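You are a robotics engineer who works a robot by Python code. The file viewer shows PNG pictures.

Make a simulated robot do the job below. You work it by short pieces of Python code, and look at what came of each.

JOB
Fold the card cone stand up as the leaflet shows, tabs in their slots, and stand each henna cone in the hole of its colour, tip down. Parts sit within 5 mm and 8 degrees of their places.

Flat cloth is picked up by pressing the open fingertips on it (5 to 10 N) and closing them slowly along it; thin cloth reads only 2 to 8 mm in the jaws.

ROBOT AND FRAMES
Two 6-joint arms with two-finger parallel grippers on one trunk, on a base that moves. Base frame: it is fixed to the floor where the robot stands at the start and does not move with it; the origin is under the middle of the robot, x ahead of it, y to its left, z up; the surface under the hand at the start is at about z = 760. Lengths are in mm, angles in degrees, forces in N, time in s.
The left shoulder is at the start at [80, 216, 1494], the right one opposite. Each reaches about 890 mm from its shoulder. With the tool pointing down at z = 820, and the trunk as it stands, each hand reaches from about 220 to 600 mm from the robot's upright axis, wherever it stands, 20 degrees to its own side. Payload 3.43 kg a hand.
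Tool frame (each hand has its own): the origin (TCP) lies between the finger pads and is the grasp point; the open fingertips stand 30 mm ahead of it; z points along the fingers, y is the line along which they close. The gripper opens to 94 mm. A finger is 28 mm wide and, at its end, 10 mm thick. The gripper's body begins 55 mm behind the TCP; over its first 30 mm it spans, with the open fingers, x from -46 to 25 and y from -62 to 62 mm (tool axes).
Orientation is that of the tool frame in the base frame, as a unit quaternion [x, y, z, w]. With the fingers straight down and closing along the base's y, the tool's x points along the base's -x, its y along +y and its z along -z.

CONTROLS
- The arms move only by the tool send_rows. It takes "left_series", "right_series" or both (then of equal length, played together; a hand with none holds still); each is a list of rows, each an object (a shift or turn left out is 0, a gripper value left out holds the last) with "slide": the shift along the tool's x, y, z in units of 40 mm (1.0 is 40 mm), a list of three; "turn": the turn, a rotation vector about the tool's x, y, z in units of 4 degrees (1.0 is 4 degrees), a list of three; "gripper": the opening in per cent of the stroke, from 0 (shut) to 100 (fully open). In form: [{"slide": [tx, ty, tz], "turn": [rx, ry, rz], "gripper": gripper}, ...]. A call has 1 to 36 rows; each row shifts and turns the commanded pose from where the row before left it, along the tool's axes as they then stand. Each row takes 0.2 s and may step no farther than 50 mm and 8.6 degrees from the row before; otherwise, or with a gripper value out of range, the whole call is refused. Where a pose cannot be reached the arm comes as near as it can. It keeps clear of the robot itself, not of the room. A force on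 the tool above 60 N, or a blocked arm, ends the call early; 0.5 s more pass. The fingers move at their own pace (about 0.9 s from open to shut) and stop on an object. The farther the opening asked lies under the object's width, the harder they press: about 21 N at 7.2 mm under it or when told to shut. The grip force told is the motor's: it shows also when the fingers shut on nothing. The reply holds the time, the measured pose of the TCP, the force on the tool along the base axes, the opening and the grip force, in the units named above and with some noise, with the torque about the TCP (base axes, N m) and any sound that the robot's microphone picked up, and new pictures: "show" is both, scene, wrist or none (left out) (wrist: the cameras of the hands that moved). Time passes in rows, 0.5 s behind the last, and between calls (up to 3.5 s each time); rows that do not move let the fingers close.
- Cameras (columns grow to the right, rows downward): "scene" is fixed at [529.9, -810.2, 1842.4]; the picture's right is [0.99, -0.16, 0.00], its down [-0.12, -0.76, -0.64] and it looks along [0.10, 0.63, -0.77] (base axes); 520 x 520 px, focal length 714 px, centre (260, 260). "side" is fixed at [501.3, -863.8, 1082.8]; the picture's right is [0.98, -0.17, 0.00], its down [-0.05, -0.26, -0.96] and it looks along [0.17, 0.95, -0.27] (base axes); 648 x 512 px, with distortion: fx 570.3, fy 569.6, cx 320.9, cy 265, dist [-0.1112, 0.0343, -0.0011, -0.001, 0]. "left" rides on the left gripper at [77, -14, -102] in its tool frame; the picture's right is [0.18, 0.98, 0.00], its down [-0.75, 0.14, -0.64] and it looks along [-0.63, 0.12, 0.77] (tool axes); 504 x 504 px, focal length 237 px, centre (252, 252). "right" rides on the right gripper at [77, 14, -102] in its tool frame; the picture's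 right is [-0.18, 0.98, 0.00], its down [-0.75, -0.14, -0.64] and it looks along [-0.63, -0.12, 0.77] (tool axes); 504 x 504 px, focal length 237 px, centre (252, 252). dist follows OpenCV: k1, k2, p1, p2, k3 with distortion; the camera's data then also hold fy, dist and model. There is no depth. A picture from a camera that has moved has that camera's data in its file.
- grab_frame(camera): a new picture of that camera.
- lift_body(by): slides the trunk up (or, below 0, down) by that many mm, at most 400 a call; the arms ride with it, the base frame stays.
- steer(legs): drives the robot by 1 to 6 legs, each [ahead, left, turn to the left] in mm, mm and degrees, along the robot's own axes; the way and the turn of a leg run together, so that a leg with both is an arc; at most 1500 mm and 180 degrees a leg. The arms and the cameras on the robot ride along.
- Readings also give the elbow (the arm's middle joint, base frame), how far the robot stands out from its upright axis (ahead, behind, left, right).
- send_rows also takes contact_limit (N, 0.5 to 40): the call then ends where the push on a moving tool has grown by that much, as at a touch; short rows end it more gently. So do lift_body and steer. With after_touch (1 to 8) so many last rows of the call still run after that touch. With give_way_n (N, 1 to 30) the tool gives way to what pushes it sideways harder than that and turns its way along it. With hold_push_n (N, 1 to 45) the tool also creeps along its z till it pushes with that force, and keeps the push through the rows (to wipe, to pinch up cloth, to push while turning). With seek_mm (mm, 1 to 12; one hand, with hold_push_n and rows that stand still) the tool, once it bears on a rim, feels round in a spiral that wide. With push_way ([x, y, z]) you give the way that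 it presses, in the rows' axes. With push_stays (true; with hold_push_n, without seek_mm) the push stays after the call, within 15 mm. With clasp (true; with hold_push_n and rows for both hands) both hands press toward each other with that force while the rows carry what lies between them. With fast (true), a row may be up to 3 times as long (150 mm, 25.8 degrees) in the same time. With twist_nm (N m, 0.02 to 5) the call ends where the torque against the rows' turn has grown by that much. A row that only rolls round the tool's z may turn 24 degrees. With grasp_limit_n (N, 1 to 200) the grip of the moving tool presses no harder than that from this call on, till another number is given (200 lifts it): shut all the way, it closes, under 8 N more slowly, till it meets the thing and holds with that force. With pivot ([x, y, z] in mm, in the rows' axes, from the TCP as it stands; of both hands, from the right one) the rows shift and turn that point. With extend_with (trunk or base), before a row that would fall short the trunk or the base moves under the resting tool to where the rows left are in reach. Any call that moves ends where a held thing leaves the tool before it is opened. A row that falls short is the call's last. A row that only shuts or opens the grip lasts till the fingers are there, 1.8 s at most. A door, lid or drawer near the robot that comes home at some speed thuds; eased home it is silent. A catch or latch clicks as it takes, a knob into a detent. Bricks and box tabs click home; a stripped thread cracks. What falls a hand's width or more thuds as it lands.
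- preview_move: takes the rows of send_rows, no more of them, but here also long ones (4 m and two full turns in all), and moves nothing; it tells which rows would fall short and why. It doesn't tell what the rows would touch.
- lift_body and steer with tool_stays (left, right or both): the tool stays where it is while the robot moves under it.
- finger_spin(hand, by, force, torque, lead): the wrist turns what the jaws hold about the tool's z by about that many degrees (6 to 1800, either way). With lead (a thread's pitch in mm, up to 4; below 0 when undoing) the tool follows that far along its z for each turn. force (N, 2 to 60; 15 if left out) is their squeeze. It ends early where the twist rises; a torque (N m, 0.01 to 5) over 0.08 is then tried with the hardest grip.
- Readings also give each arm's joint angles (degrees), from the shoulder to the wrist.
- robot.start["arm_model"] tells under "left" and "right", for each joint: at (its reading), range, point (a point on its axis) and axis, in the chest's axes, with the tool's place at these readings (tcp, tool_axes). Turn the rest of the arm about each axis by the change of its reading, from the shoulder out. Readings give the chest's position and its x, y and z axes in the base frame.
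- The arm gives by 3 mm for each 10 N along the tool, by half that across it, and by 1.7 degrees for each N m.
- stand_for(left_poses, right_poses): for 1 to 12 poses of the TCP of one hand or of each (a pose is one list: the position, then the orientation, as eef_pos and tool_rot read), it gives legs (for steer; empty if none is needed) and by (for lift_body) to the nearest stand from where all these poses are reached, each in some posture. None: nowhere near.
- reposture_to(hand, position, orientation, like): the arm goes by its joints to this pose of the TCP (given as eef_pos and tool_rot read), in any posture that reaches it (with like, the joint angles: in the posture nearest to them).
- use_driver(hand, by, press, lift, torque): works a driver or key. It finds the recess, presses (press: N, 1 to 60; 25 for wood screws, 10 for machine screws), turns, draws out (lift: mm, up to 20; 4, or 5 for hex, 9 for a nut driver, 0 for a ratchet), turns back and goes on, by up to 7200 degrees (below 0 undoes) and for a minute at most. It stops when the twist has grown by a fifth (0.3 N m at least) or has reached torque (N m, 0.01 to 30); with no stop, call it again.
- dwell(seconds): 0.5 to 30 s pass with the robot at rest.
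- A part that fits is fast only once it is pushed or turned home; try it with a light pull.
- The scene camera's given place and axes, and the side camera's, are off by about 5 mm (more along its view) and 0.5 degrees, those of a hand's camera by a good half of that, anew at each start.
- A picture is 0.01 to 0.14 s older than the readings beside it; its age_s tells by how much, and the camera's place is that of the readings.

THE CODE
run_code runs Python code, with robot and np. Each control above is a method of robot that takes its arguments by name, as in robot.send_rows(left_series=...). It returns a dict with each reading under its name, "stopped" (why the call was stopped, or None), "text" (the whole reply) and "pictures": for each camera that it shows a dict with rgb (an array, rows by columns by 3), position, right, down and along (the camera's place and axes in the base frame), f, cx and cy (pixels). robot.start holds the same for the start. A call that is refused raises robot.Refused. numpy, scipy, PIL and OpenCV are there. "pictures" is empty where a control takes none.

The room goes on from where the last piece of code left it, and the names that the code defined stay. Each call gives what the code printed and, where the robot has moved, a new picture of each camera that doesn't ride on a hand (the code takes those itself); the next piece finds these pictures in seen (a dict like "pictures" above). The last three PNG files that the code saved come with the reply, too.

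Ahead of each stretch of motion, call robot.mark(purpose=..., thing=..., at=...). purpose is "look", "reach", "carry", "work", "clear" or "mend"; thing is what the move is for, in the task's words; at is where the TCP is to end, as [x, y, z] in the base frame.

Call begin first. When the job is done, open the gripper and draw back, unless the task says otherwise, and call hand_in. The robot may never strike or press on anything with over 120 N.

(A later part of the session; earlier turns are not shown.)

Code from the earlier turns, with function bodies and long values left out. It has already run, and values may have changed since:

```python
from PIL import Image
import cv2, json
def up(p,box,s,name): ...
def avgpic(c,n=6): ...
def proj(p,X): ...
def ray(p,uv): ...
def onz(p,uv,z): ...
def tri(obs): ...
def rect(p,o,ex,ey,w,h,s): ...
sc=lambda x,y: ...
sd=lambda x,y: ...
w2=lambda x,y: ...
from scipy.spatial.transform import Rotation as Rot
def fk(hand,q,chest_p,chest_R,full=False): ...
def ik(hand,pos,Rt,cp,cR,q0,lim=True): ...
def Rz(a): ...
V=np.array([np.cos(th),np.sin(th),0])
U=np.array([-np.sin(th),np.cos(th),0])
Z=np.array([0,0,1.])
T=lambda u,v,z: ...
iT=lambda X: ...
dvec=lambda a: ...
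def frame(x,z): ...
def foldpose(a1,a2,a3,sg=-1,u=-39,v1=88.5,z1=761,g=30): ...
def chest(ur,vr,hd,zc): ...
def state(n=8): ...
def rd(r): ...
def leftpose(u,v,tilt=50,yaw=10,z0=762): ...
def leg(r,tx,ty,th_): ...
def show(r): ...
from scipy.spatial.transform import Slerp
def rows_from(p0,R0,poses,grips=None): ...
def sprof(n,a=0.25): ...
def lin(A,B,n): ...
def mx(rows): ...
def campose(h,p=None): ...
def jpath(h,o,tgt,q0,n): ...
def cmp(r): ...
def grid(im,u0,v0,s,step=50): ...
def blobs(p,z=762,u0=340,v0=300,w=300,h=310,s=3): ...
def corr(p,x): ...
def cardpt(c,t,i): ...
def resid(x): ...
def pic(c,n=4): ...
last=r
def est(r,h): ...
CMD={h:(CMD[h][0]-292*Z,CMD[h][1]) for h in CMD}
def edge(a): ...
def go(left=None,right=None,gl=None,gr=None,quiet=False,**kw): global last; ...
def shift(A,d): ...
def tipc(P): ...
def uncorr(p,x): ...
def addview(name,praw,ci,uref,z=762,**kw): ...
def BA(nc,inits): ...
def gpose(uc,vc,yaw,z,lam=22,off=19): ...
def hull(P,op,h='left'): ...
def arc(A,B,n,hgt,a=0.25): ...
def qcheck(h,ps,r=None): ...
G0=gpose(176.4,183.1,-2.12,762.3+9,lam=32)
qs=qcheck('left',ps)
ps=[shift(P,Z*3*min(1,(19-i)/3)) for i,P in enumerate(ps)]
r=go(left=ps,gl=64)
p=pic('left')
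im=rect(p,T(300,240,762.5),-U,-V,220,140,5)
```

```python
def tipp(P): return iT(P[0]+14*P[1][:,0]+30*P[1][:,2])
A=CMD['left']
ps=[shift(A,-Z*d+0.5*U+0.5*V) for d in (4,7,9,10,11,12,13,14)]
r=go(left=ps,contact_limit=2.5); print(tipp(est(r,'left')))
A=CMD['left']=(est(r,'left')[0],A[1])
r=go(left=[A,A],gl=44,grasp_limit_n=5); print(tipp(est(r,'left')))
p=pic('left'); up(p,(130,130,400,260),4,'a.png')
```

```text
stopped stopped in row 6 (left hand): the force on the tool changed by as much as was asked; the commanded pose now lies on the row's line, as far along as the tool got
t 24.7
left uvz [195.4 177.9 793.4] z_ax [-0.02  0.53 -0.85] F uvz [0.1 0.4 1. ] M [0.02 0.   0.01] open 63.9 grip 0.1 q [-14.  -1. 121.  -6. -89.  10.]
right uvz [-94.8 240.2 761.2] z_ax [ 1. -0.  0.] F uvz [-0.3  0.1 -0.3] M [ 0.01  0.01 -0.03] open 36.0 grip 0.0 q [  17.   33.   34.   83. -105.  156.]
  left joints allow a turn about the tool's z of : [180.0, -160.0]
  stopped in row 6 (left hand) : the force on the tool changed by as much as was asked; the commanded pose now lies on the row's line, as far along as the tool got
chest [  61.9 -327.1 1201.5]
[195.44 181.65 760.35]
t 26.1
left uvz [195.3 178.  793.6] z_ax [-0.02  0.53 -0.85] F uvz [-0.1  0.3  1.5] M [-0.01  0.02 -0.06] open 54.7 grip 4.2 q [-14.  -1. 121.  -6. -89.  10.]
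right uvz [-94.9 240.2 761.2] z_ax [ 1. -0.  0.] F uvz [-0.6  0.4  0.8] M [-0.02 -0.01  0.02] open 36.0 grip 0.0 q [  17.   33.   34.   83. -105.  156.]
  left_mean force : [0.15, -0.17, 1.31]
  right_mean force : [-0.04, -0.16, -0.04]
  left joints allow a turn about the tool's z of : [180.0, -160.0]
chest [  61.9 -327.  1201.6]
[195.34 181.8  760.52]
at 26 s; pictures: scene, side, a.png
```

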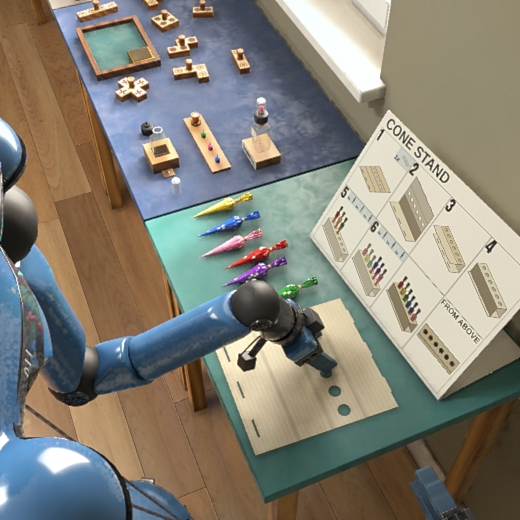

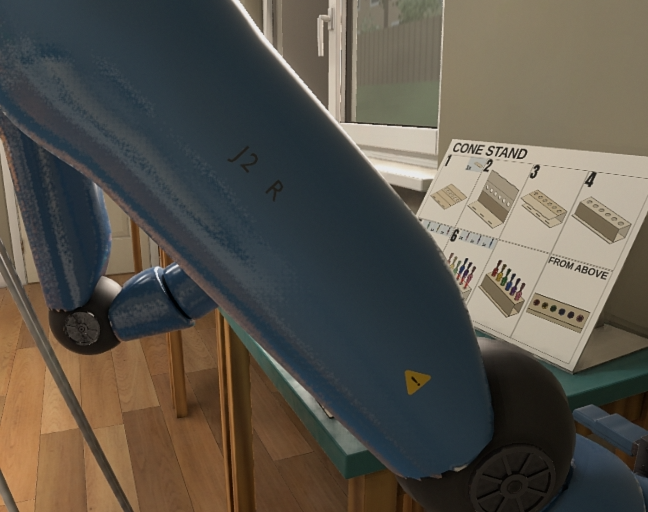

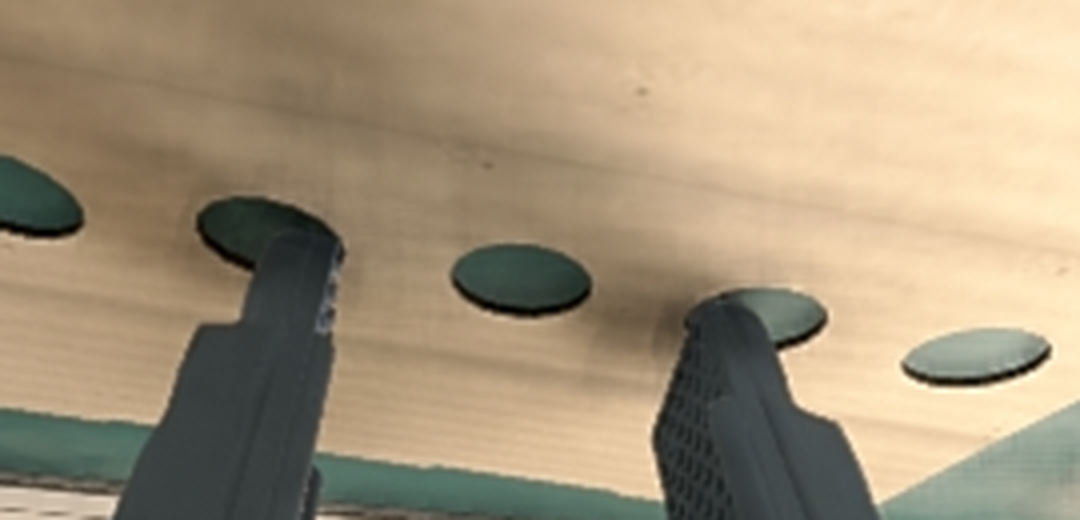

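```python
A=CMD['left']
G1=gpose(85.7,179.1,0.0,762.3,lam=32); G0b=gpose(176.9,183.4,-2.12,762.3,lam=32)
B=(A[0]+G1[0]-G0b[0],G1[1])
robot.mark(purpose='carry',thing='card',at=[float(x) for x in B[0]])
r=go(left=lin(A,B,12),hold_push_n=1.5,push_way=[float(x) for x in A[1].T@(-Z)]); print(tipp(est(r,'left')))
p=pic('left'); up(p,(0,0,504,504),2,'a.png')
print([(t,round(float(u),1),round(float(v),1),int(a)) for t,u,v,a in blobs(p,762.5,u0=240)])
p=pic('scene'); print([(t,round(float(u),1),round(float(v),1),int(a)) for t,u,v,a in blobs(p,762.5,u0=240)])
p=pic('right'); up(p,(0,0,504,504),2,'b.png')
```

```text
stopped stopped in row 6 (left hand): the held thing left the tool; the commanded pose is now the measured one
t 27.7
left uvz [167.  177.6 794.5] z_ax [-0.01  0.53 -0.85] F uvz [ 1.2 -0.   1.9] M [-0.03 -0.01 -0.03] open 46.3 grip 0.2 q [-19.   1. 120. -10. -90.  15.]
right uvz [-94.9 240.2 761.3] z_ax [ 1. -0.  0.] F uvz [ 0.9  0.1 -0.2] M [-0.01  0.01  0.03] open 36.0 grip 0.2 q [  17.   33.   34.   83. -105.  156.]
  left joints allow a turn about the tool's z of : [180.0, -150.0]
  stopped in row 6 (left hand) : the held thing left the tool; the commanded pose is now the measured one
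chest [  62.1 -327.  1201.5]
[167.61 181.   761.89]
[('h', 171.7, 181.0, 375), ('h', 96.0, 179.1, 374), ('h', 57.8, 178.3, 361)]
[('h', 95.6, 179.0, 383), ('h', 57.0, 178.2, 348), ('s', 155.9, 30.4, 61), ('s', 79.0, 28.3, 99)]
at 28 s; pictures: scene, side, a.png, b.png
```

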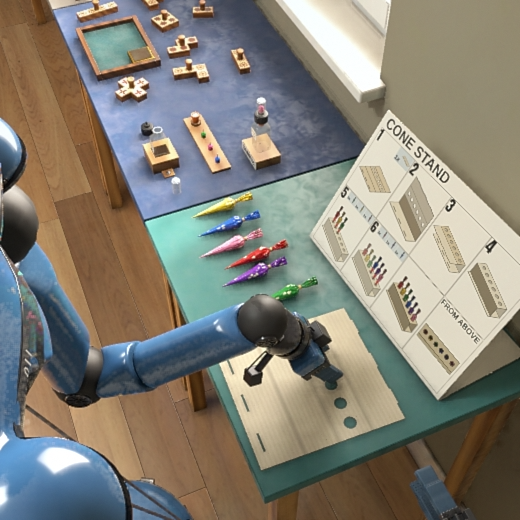

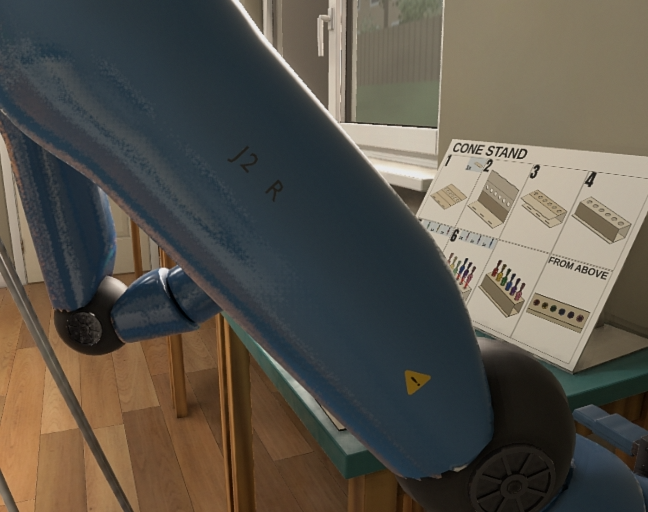

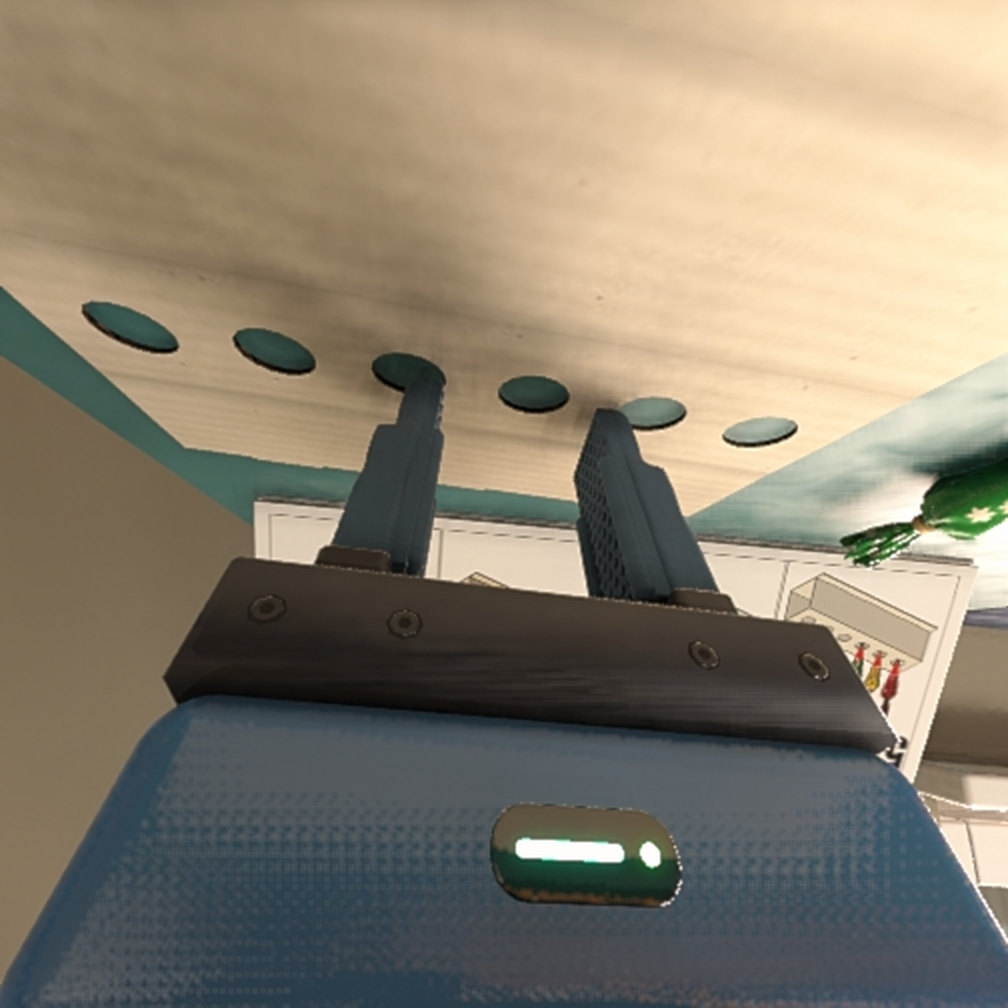

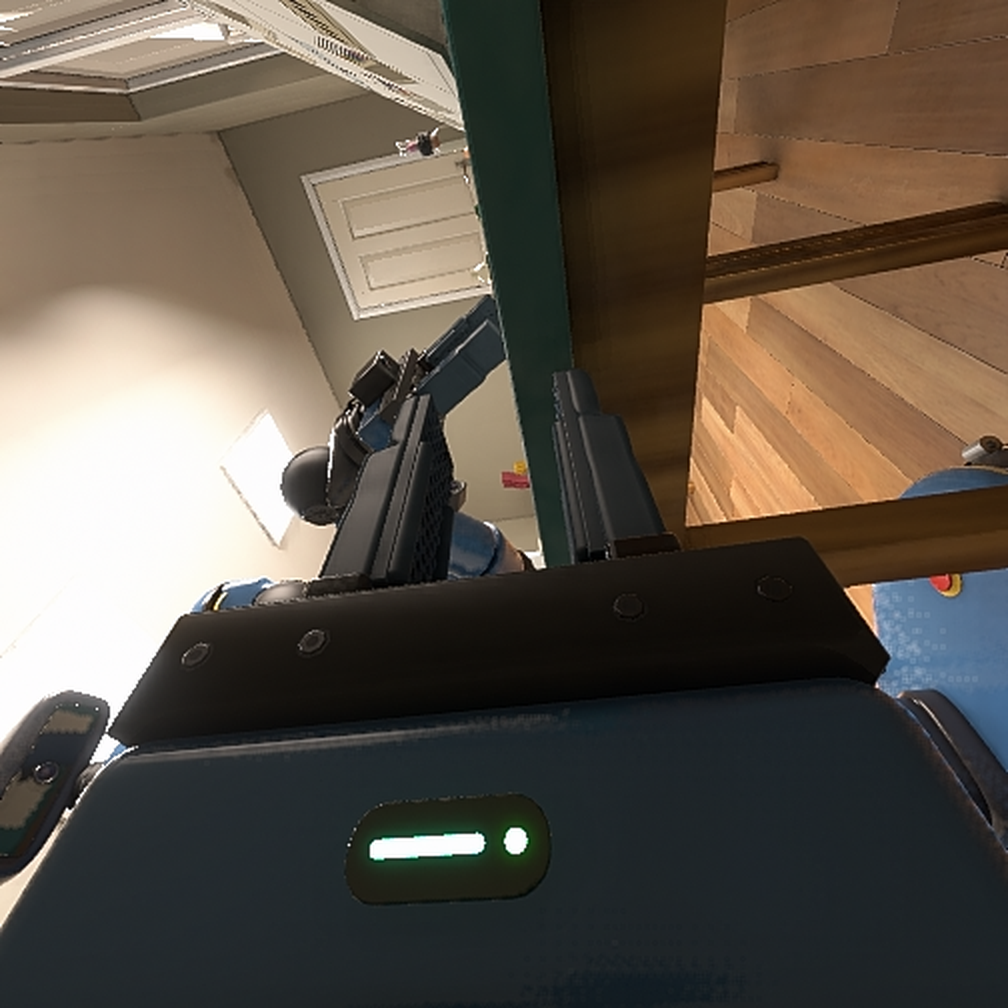

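```python
A=CMD['left']
G2=gpose(152.8,180.5,-1.35,762.3+2.5,lam=32)
robot.mark(purpose='mend',thing='card',at=[float(x) for x in G2[0]-4.5*Z])
ps=[(A[0]+2*Z,A[1]),((A[0]+G2[0])/2+1.5*Z,G2[1]),G2,G2]
r=go(left=ps,gl=[None,60,60,60],quiet=True)
ps=[shift(G2,-Z*d) for d in (2,3.2,4.2,5,5.8,6.6)]
r=go(left=ps,contact_limit=2.5); print(tipp(est(r,'left')))
p=pic('left'); up(p,(130,130,400,260),4,'a.png')
```

```text
stopped stopped in row 6 (left hand): the force on the tool changed by as much as was asked; the commanded pose now lies on the row's line, as far along as the tool got
t 30.6
left uvz [172.5 175.4 792.8] z_ax [-0.01  0.53 -0.85] F uvz [ 1.2 -0.7  1.4] M [0.03 0.04 0.  ] open 60.5 grip 0.0 q [-18.   0. 120.  -9. -90.  14.]
right uvz [-94.9 240.2 761.3] z_ax [ 1. -0.  0.] F uvz [-0.1  0.4 -0.1] M [0.02 0.   0.02] open 36.0 grip 0.0 q [  17.   33.   34.   83. -105.  156.]
  left joints allow a turn about the tool's z of : [180.0, -150.0]
  stopped in row 6 (left hand) : the force on the tool changed by as much as was asked; the commanded pose now lies on the row's line, as far along as the tool got
chest [  61.9 -327.1 1201.5]
[171.62 179.06 759.94]
at 31 s; pictures: scene, side, a.png
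```

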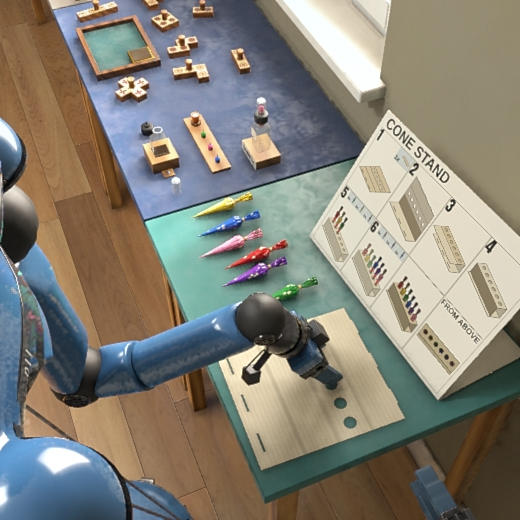

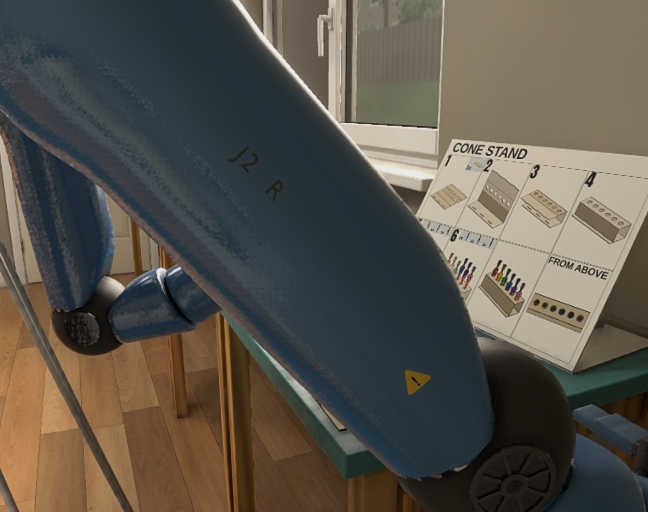

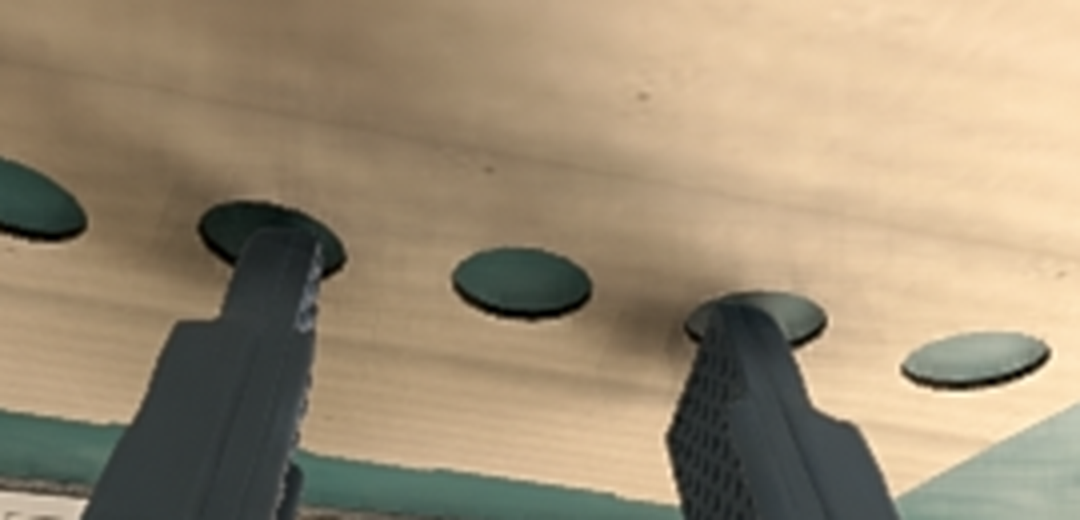

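```python
A=CMD['left']=(T(*(iT(G2[0])[:2]),CMD['left'][0][2]),G2[1])
G1=gpose(85.7,179.1,0.0,762.3+2.5,lam=32)
B=(A[0]+G1[0]-G2[0]-0.3*Z,G1[1])
robot.mark(purpose='carry',thing='card',at=[float(x) for x in B[0]])
ps=[A]+lin(shift(A,-0.3*Z),B,17)
r=go(left=ps,gl=53.8); print(tipp(est(r,'left')))
p=pic('left'); up(p,(0,0,504,504),2,'a.png')
print([(t,round(float(u),1),round(float(v),1),int(a)) for t,u,v,a in blobs(p,762.5,u0=240)])
p=pic('scene'); print([(t,round(float(u),1),round(float(v),1),int(a)) for t,u,v,a in blobs(p,762.5,u0=240)])
p=pic('right'); up(p,(0,0,504,504),2,'b.png')
```

```text
stopped stopped in row 6 (left hand): the held thing left the tool; the commanded pose is now the measured one
t 32.6
left uvz [167.  176.5 794.3] z_ax [-0.01  0.54 -0.84] F uvz [-0.3  0.3  1.3] M [-0.02  0.05 -0.01] open 53.6 grip 0.0 q [-19.   0. 120. -10. -89.  15.]
right uvz [-94.9 240.2 761.3] z_ax [ 1. -0.  0.] F uvz [-0.2 -0.3 -0.3] M [ 0.02  0.   -0.03] open 36.0 grip 0.0 q [  17.   33.   34.   83. -105.  156.]
  left joints allow a turn about the tool's z of : [180.0, -150.0]
  stopped in row 6 (left hand) : the held thing left the tool; the commanded pose is now the measured one
chest [  62.1 -327.  1201.5]
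[166.36 179.5  762.31]
[('h', 169.0, 179.0, 377), ('h', 92.9, 177.8, 372), ('h', 54.4, 177.3, 363)]
[('h', 93.2, 177.9, 387), ('h', 54.8, 177.5, 349), ('s', 152.4, 28.9, 61), ('s', 76.0, 27.5, 100)]
at 33 s; pictures: scene, side, a.png, b.png
```

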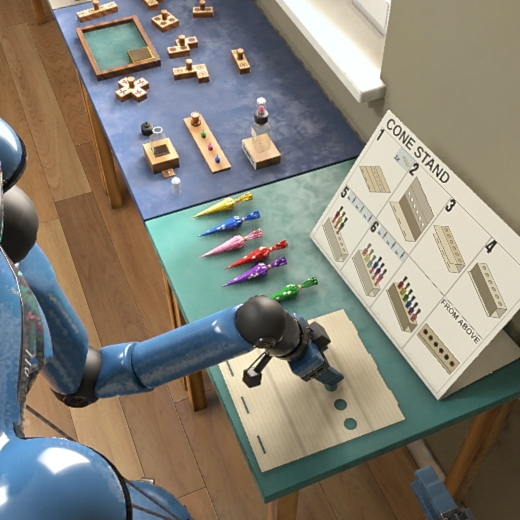

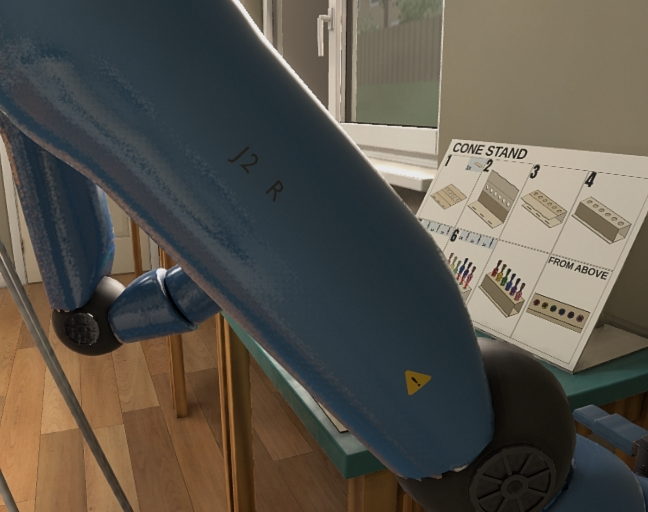

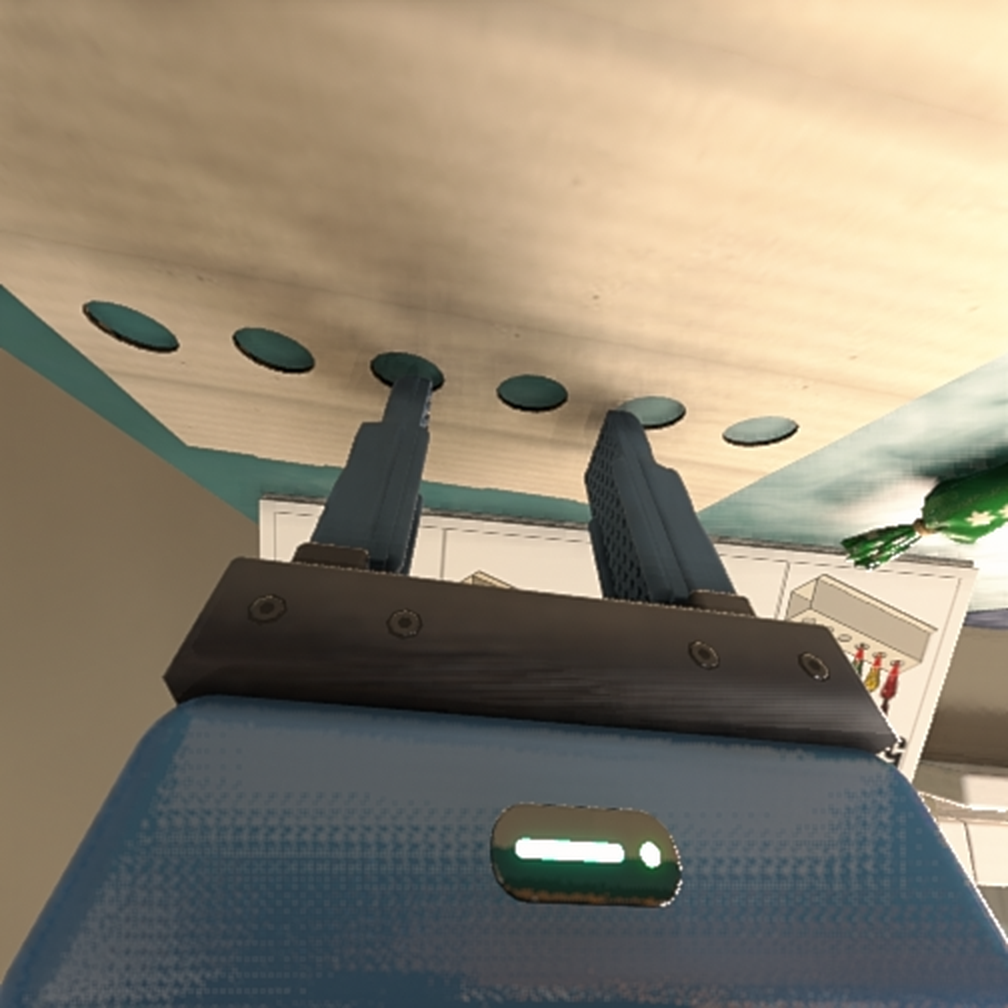

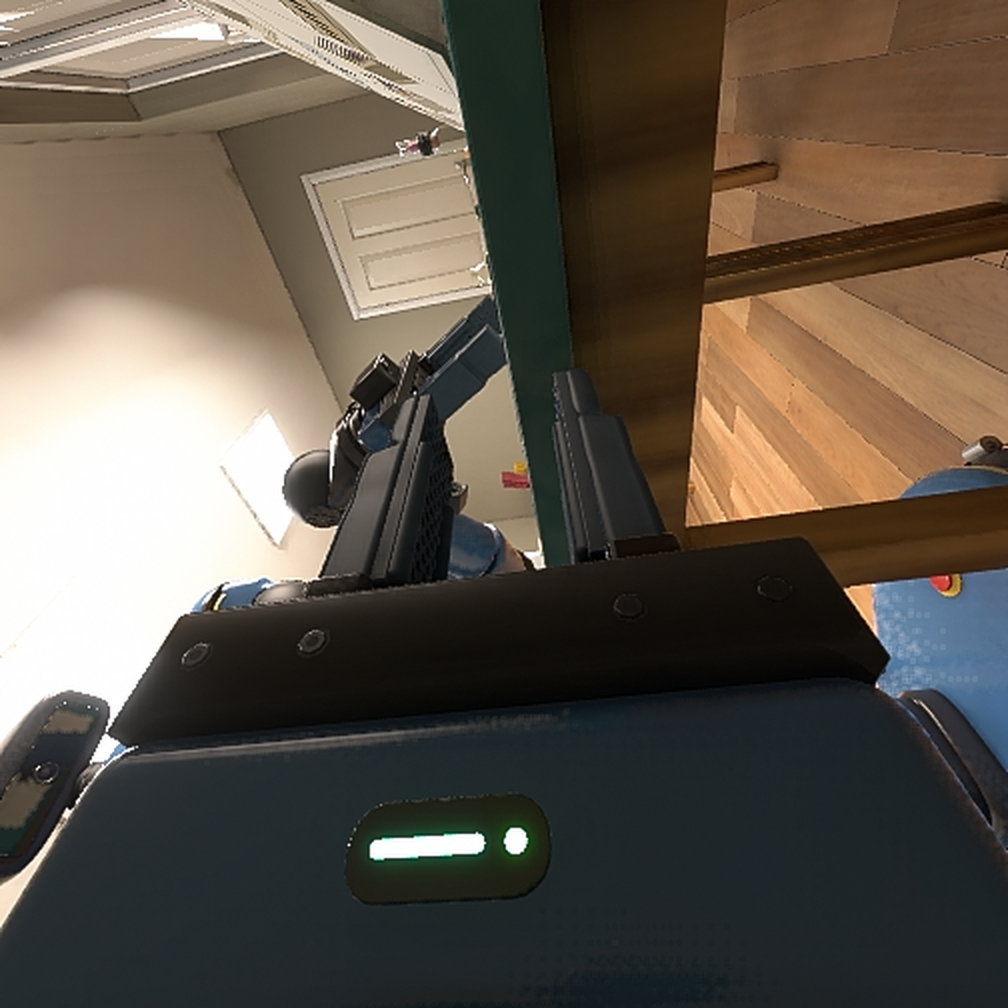

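```python
def ppose(u,v,z,lam=30,roll=2.4,op=90):
    l=np.radians(lam); zt=np.sin(l)*V-np.cos(l)*Z; xt=-np.cos(l)*V-np.sin(l)*Z
    Rr=Rot.from_rotvec(V*np.radians(-roll)).as_matrix()@frame(xt,zt)
    return T(u,v,z)-Rr@np.array([14,op/2,30.]),Rr
Pp=ppose(277,133,760.3+6); print(hull(Pp,90)[:12].round(1))
A=CMD['left']
ps=arc(A,Pp,7,7,0.3); qcheck('left',ps); print(np.round([hull(P,90)[:,2].min() for P in ps],1))
```

```text
[[187.7 157.2 784.1]
 [177.7 157.2 784.5]
 [168.5 146.2 803.9]
 [277.6 157.2 780.3]
 [287.6 157.2 779.9]
 [298.4 146.2 798.5]
 [187.1 133.  770.1]
 [177.1 133.  770.5]
 [167.9 122.  789.9]
 [277.  133.  766.3]
 [287.  133.  765.9]
 [297.8 122.  784.5]]
left qmin [-19.  -7. 121.  -9. -93.   8.   0.] qmax [ -8.   0. 130.  -2. -90.  15.   0.]
[766.1 768.8 770.6 771.3 770.9 769.3 765.9]
at 33 s; pictures: none, as the robot has not moved
```

```python
robot.mark(purpose='mend',thing='card',at=[float(x) for x in Pp[0]-6*Z])
ps=arc(A,Pp,8,9,0.3)
r=go(left=ps,gl=[None]+[90]*7,quiet=True,grasp_limit_n=200)
ps=[shift(Pp,-Z*d) for d in (2.5,4,5,5.8,6.6,7.4,8.2)]
r=go(left=ps,contact_limit=2.5)
def padtip(P,op=90): return iT(P[0]+P[1]@np.array([14,op/2,30.]))
print(padtip(est(r,'left')))
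p=pic('left'); up(p,(0,0,504,504),2,'a.png')
```

```text
stopped stopped in row 7 (left hand): the force on the tool changed by as much as was asked; the commanded pose now lies on the row's line, as far along as the tool got
t 36.4
left uvz [231.9 130.9 796.6] z_ax [-0.04  0.5  -0.87] F uvz [-0.3  0.3  0.1] M [-0.01  0.04 -0.01] open 89.9 grip 0.0 q [ -8.  -8. 129.  -2. -92.   8.]
right uvz [-94.9 240.2 761.3] z_ax [ 1. -0.  0.] F uvz [-0.7  0.2  0.2] M [0.01 0.02 0.  ] open 36.0 grip 0.0 q [  17.   33.   34.   83. -105.  156.]
  left joints allow a turn about the tool's z of : [180.0, -160.0]
  stopped in row 7 (left hand) : the force on the tool changed by as much as was asked; the commanded pose now lies on the row's line, as far along as the tool got
chest [  61.9 -327.1 1201.5]
[275.53 134.02 761.14]
at 36 s; pictures: scene, side, a.png
```

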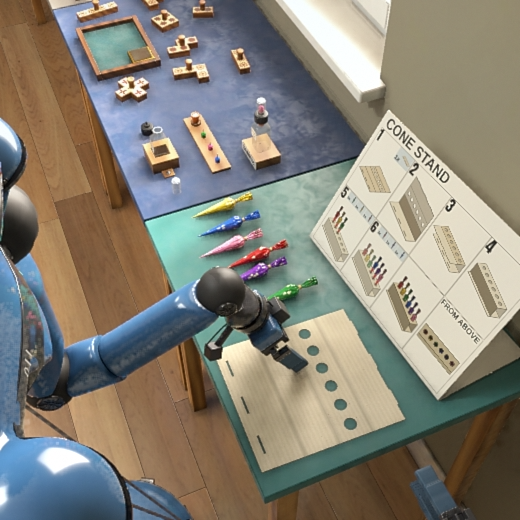

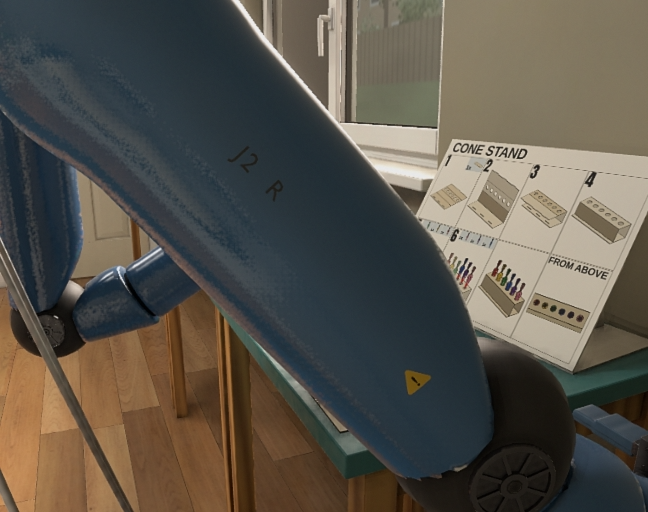

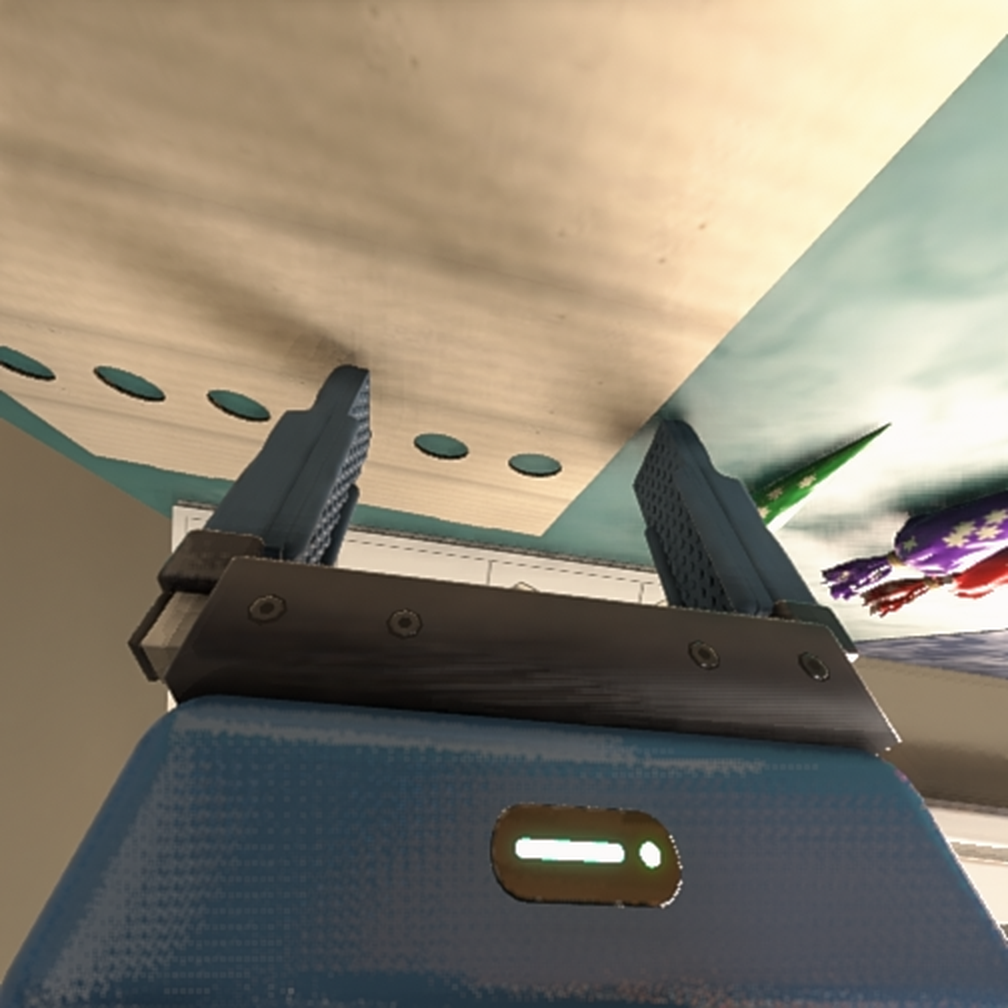

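```python
A=CMD['left']=(CMD['left'][0],Pp[1])
robot.mark(purpose='work',thing='card',at=[float(x) for x in A[0]-69*U])
r=go(left=[A]+lin(A,shift(A,-30*U),9),hold_push_n=3,push_way=[float(x) for x in A[1].T@(-Z)]); print(padtip(est(r,'left')))
p=pic('left'); up(p,(0,100,504,330),2,'a.png')
p=pic('scene'); print([(t,round(float(u),1),round(float(v),1),int(a)) for t,u,v,a in blobs(p,762.5,u0=290,w=320)])
```

```text
t 38.8
left uvz [202.7 131.2 794.8] z_ax [-0.03  0.5  -0.86] F uvz [ 1.6 -1.1  1.3] M [0.02 0.12 0.06] open 90.3 grip 0.3 q [-14.  -7. 129.  -5. -92.  13.]
right uvz [-95.  240.2 761.2] z_ax [ 1. -0.  0.] F uvz [0.7 0.1 0. ] M [ 0.01 -0.01  0.03] open 36.0 grip 0.1 q [  17.   33.   34.   83. -105.  156.]
  left joints allow a turn about the tool's z of : [180.0, -160.0]
chest [  61.8 -327.  1201.5]
[246.26 132.94 759.85]
[('h', 221.0, 180.4, 316), ('h', 183.0, 180.2, 328), ('h', 107.2, 179.9, 340), ('h', 145.3, 180.1, 329), ('h', 69.1, 179.7, 342), ('h', 30.9, 179.5, 348), ('s', 126.0, 29.8, 119), ('s', 200.7, 30.1, 50), ('s', 51.2, 29.3, 134)]
at 39 s; pictures: scene, side, a.png
```

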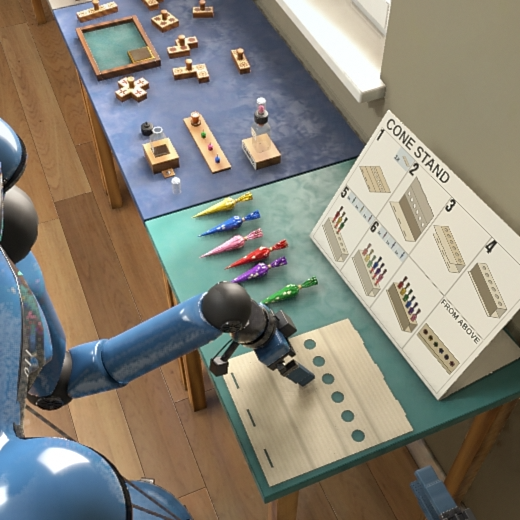

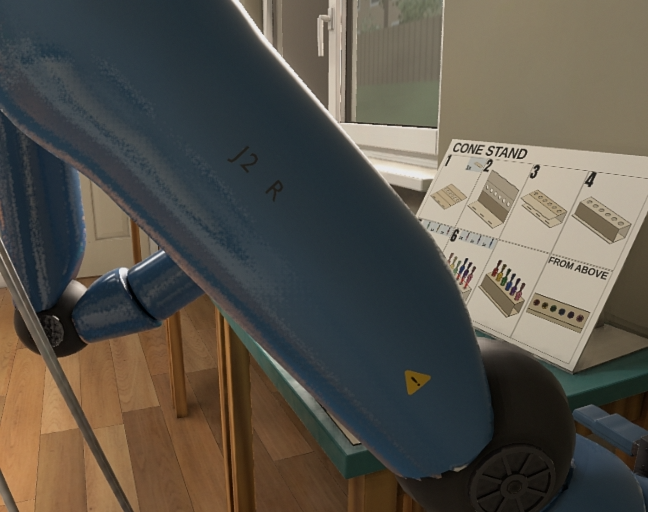

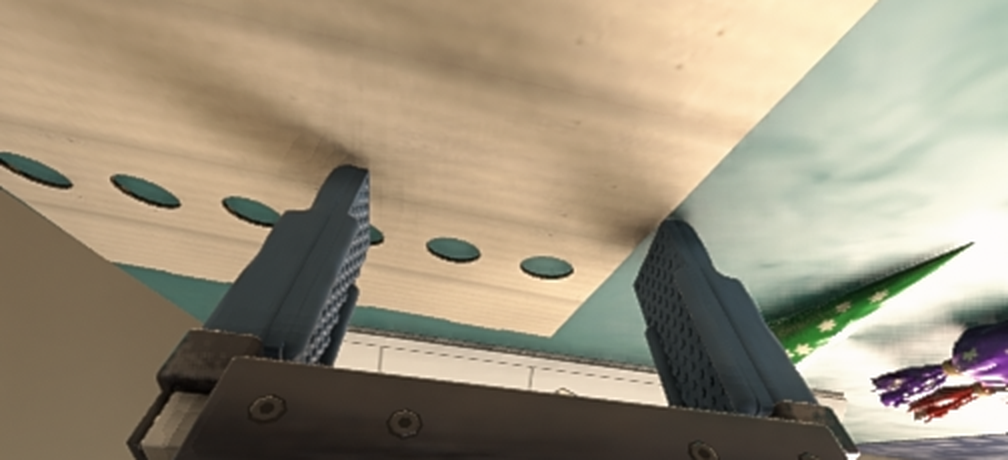

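```python
A=CMD['left']
r=go(left=lin(A,shift(A,-40.5*U+1.3*V),10),hold_push_n=3,push_way=[float(x) for x in A[1].T@(-Z)]); print(padtip(est(r,'left')))
p=pic('left'); up(p,(0,100,504,330),2,'a.png')
print([(t,round(float(u),1),round(float(v),1),int(a)) for t,u,v,a in blobs(p,762.5,u0=230,w=290)])
p=pic('scene',8); print([(t,round(float(u),1),round(float(v),1),int(a)) for t,u,v,a in blobs(p,762.5,u0=230,w=290)])
Image.fromarray(grid(rect(p,T(240,300,762.5),-U,-V,360,320,3),240,300,3,20)).save('b.png')
p=pic('right'); up(p,(0,0,504,504),2,'c.png')
```

```text
t 41.1
left uvz [162.1 131.2 794.7] z_ax [-0.03  0.5  -0.86] F uvz [1.4 0.3 2.5] M [-0.04  0.15 -0.05] open 90.4 grip 0.7 q [-21.  -5. 126.  -9. -92.  19.]
right uvz [-94.9 240.2 761.3] z_ax [ 1. -0.  0.] F uvz [-0.3  1.2 -0.4] M [-0.02  0.03 -0.01] open 36.0 grip 0.0 q [  17.   33.   34.   83. -105.  156.]
  left joints allow a turn about the tool's z of : [190.0, -150.0]
chest [  62.  -326.9 1201.5]
[205.94 134.27 760.  ]
[('h', -8.6, 183.7, 267), ('h', 30.4, 182.6, 343), ('h', 144.0, 180.4, 335), ('h', 181.8, 179.7, 316)]
[('h', 29.8, 183.0, 349), ('h', -7.9, 183.5, 338), ('h', 68.0, 182.4, 342), ('h', 106.0, 181.8, 338), ('h', 143.9, 181.2, 330), ('h', 181.8, 180.5, 322), ('s', 9.3, 32.9, 136), ('s', 84.0, 31.9, 124), ('s', 160.1, 30.7, 60)]
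at 41 s; pictures: scene, side, a.png, b.png, c.png
```

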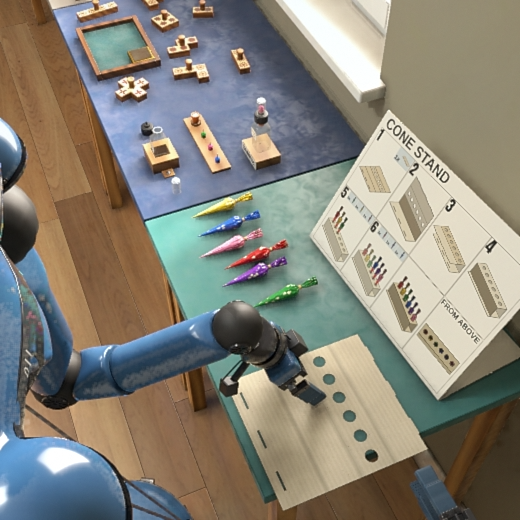

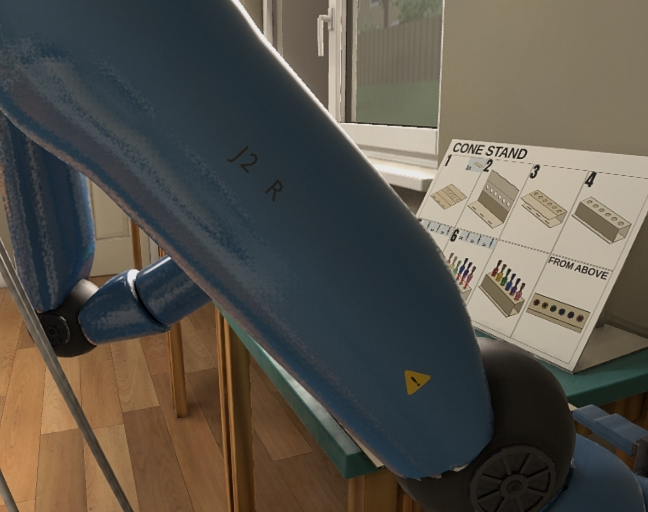

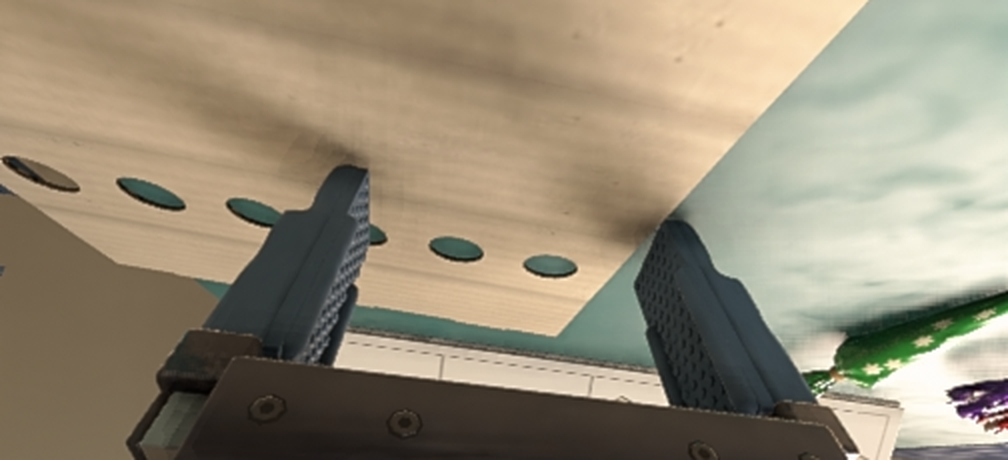

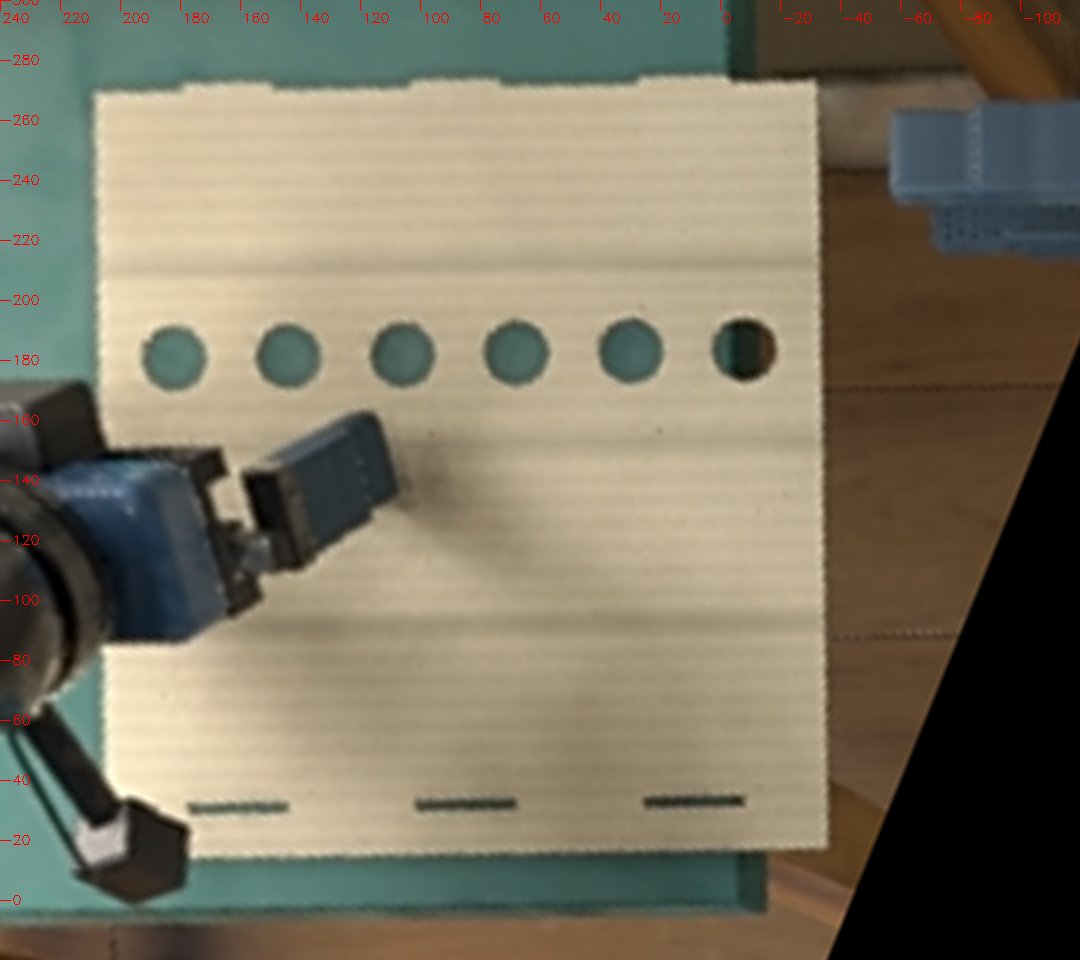

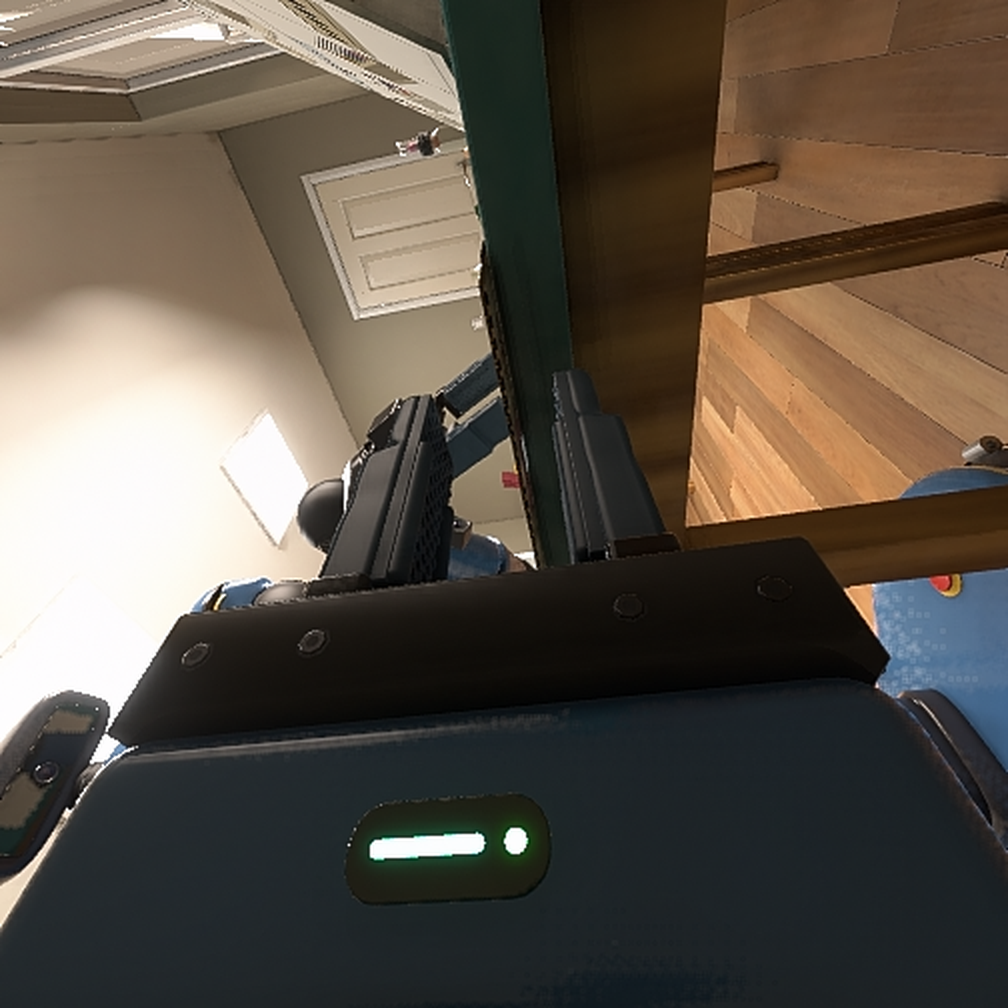

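```python
CY=0.95; Uc=Rz(CY)@U; Vc=Rz(CY)@V; C0=T(87.0,182.0,0)
def Cc(a,b,z): return C0+a*Uc+b*Vc+z*Z
def iC(X): return np.array([(X-C0)@Uc,(X-C0)@Vc,X[2]])
dv=lambda a:np.cos(np.radians(a))*Vc+np.sin(np.radians(a))*Z
GG=28; GU=-124.; ZM=761.6
def fpose(a1,a2,a3,dvv=0,dz=0):
    p=Cc(GU,-90.1+dvv,ZM+dz)+60*dv(a1)+60*dv(a1+a2)+GG*dv(a1+a2+a3)
    return p,frame(dv(a1+a2+a3),Uc)
def holdpose(a,b,z0,tilt=52,yaw=10):
    t=np.radians(tilt); az=-Uc*np.cos(np.radians(yaw))+Vc*np.sin(np.radians(yaw))
    z=az*np.sin(t)-Z*np.cos(t); x=az*np.cos(t)+Z*np.sin(t)
    return Cc(a,b,z0)+14*x-30*z,frame(x,z)
H0=holdpose(109,-119,762.3+6)
Hc=holdpose(109,-119,762.3)
for nm,pts in(('tip',[(x,y,30) for x in(-14,14) for y in(-10,10)]),('step',[(x,y,5) for x in(-14,14) for y in(-20,20)]),('root',[(x,y,-55) for x in(-14,14) for y in(-25,25)]),('body',[(x,y,-55) for x in(-46,25) for y in(-62,62)]),('cam',[(99,y,z) for y in(-39,11) for z in(-84,-127)])):
    print(nm,np.array([iC(Hc[0]+Hc[1]@np.array(q,float)) for q in pts]).round().tolist())
CMD['left']=(est(last,'left')[0]-0.3*Z,CMD['left'][1])
ps=arc(CMD['left'],H0,21,22,0.2); qs=qcheck('left',ps); print(qs[:,4].round()); print(np.round([hull(P,o_)[:,2].min() for P,o_ in zip(ps,np.linspace(90,0,21))],1)); print(mx(rows_from(*CMD['left'],ps)))
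print(iT(fpose(0,0,0)[0]),iT(CMD['right'][0]))
p=pic('right'); im=cv2.resize(p['rgb'][100:300,180:340],None,fx=5,fy=5,interpolation=cv2.INTER_CUBIC)
def dot(im,p,X,x0,y0,s,c=(255,0,0)):
    uv=(proj(p,X)-[x0,y0])*s; cv2.circle(im,(int(uv[0]),int(uv[1])),2,c,-1)
for b in(89.2,60,30,0,-30): dot(im,p,Cc(-120.6,b,761.4),180,100,5)
Pc=campose('right')
for y in(-18,18):
    for x in(-14,14): dot(im,p,Pc[0]+Pc[1]@np.array([x,y,30.]),180,100,5,(0,255,0))
Image.fromarray(im).save('a.png')
```

```text
tip [[111.0, -109.0, 762.0], [107.0, -129.0, 762.0], [94.0, -106.0, 784.0], [90.0, -126.0, 784.0]]
step [[132.0, -103.0, 778.0], [125.0, -142.0, 778.0], [115.0, -100.0, 800.0], [108.0, -139.0, 800.0]]
root [[179.0, -106.0, 815.0], [171.0, -155.0, 815.0], [162.0, -103.0, 837.0], [154.0, -152.0, 837.0]]
body [[205.0, -73.0, 789.0], [184.0, -195.0, 789.0], [162.0, -65.0, 845.0], [141.0, -188.0, 845.0]]
cam [[136.0, -84.0, 922.0], [169.0, -90.0, 948.0], [127.0, -133.0, 922.0], [160.0, -139.0, 948.0]]
left qmin [ -21.   -9.  121.   -8. -116.   20.    0.] qmax [ 18.   1. 129.  56. -94. 104.   0.]
[ -94.  -96.  -99. -102. -105. -108. -111. -113. -114. -115. -116. -116. -116. -115. -115. -114. -112. -111. -110. -110. -109.]
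[763.5 765.9 767.2 768.  768.9 770.3 772.1 774.4 775.6 775.8 776.1 776.6 777.1 777.5 777.9 778.  778.  777.2 775.6 772.9 768.3]
(np.float64(5.706431573382899), np.float64(7.211002813611253))
[-36.02 241.95 761.6 ] [-94.3 239.9 762.3]
at 41 s; pictures: a.png
```

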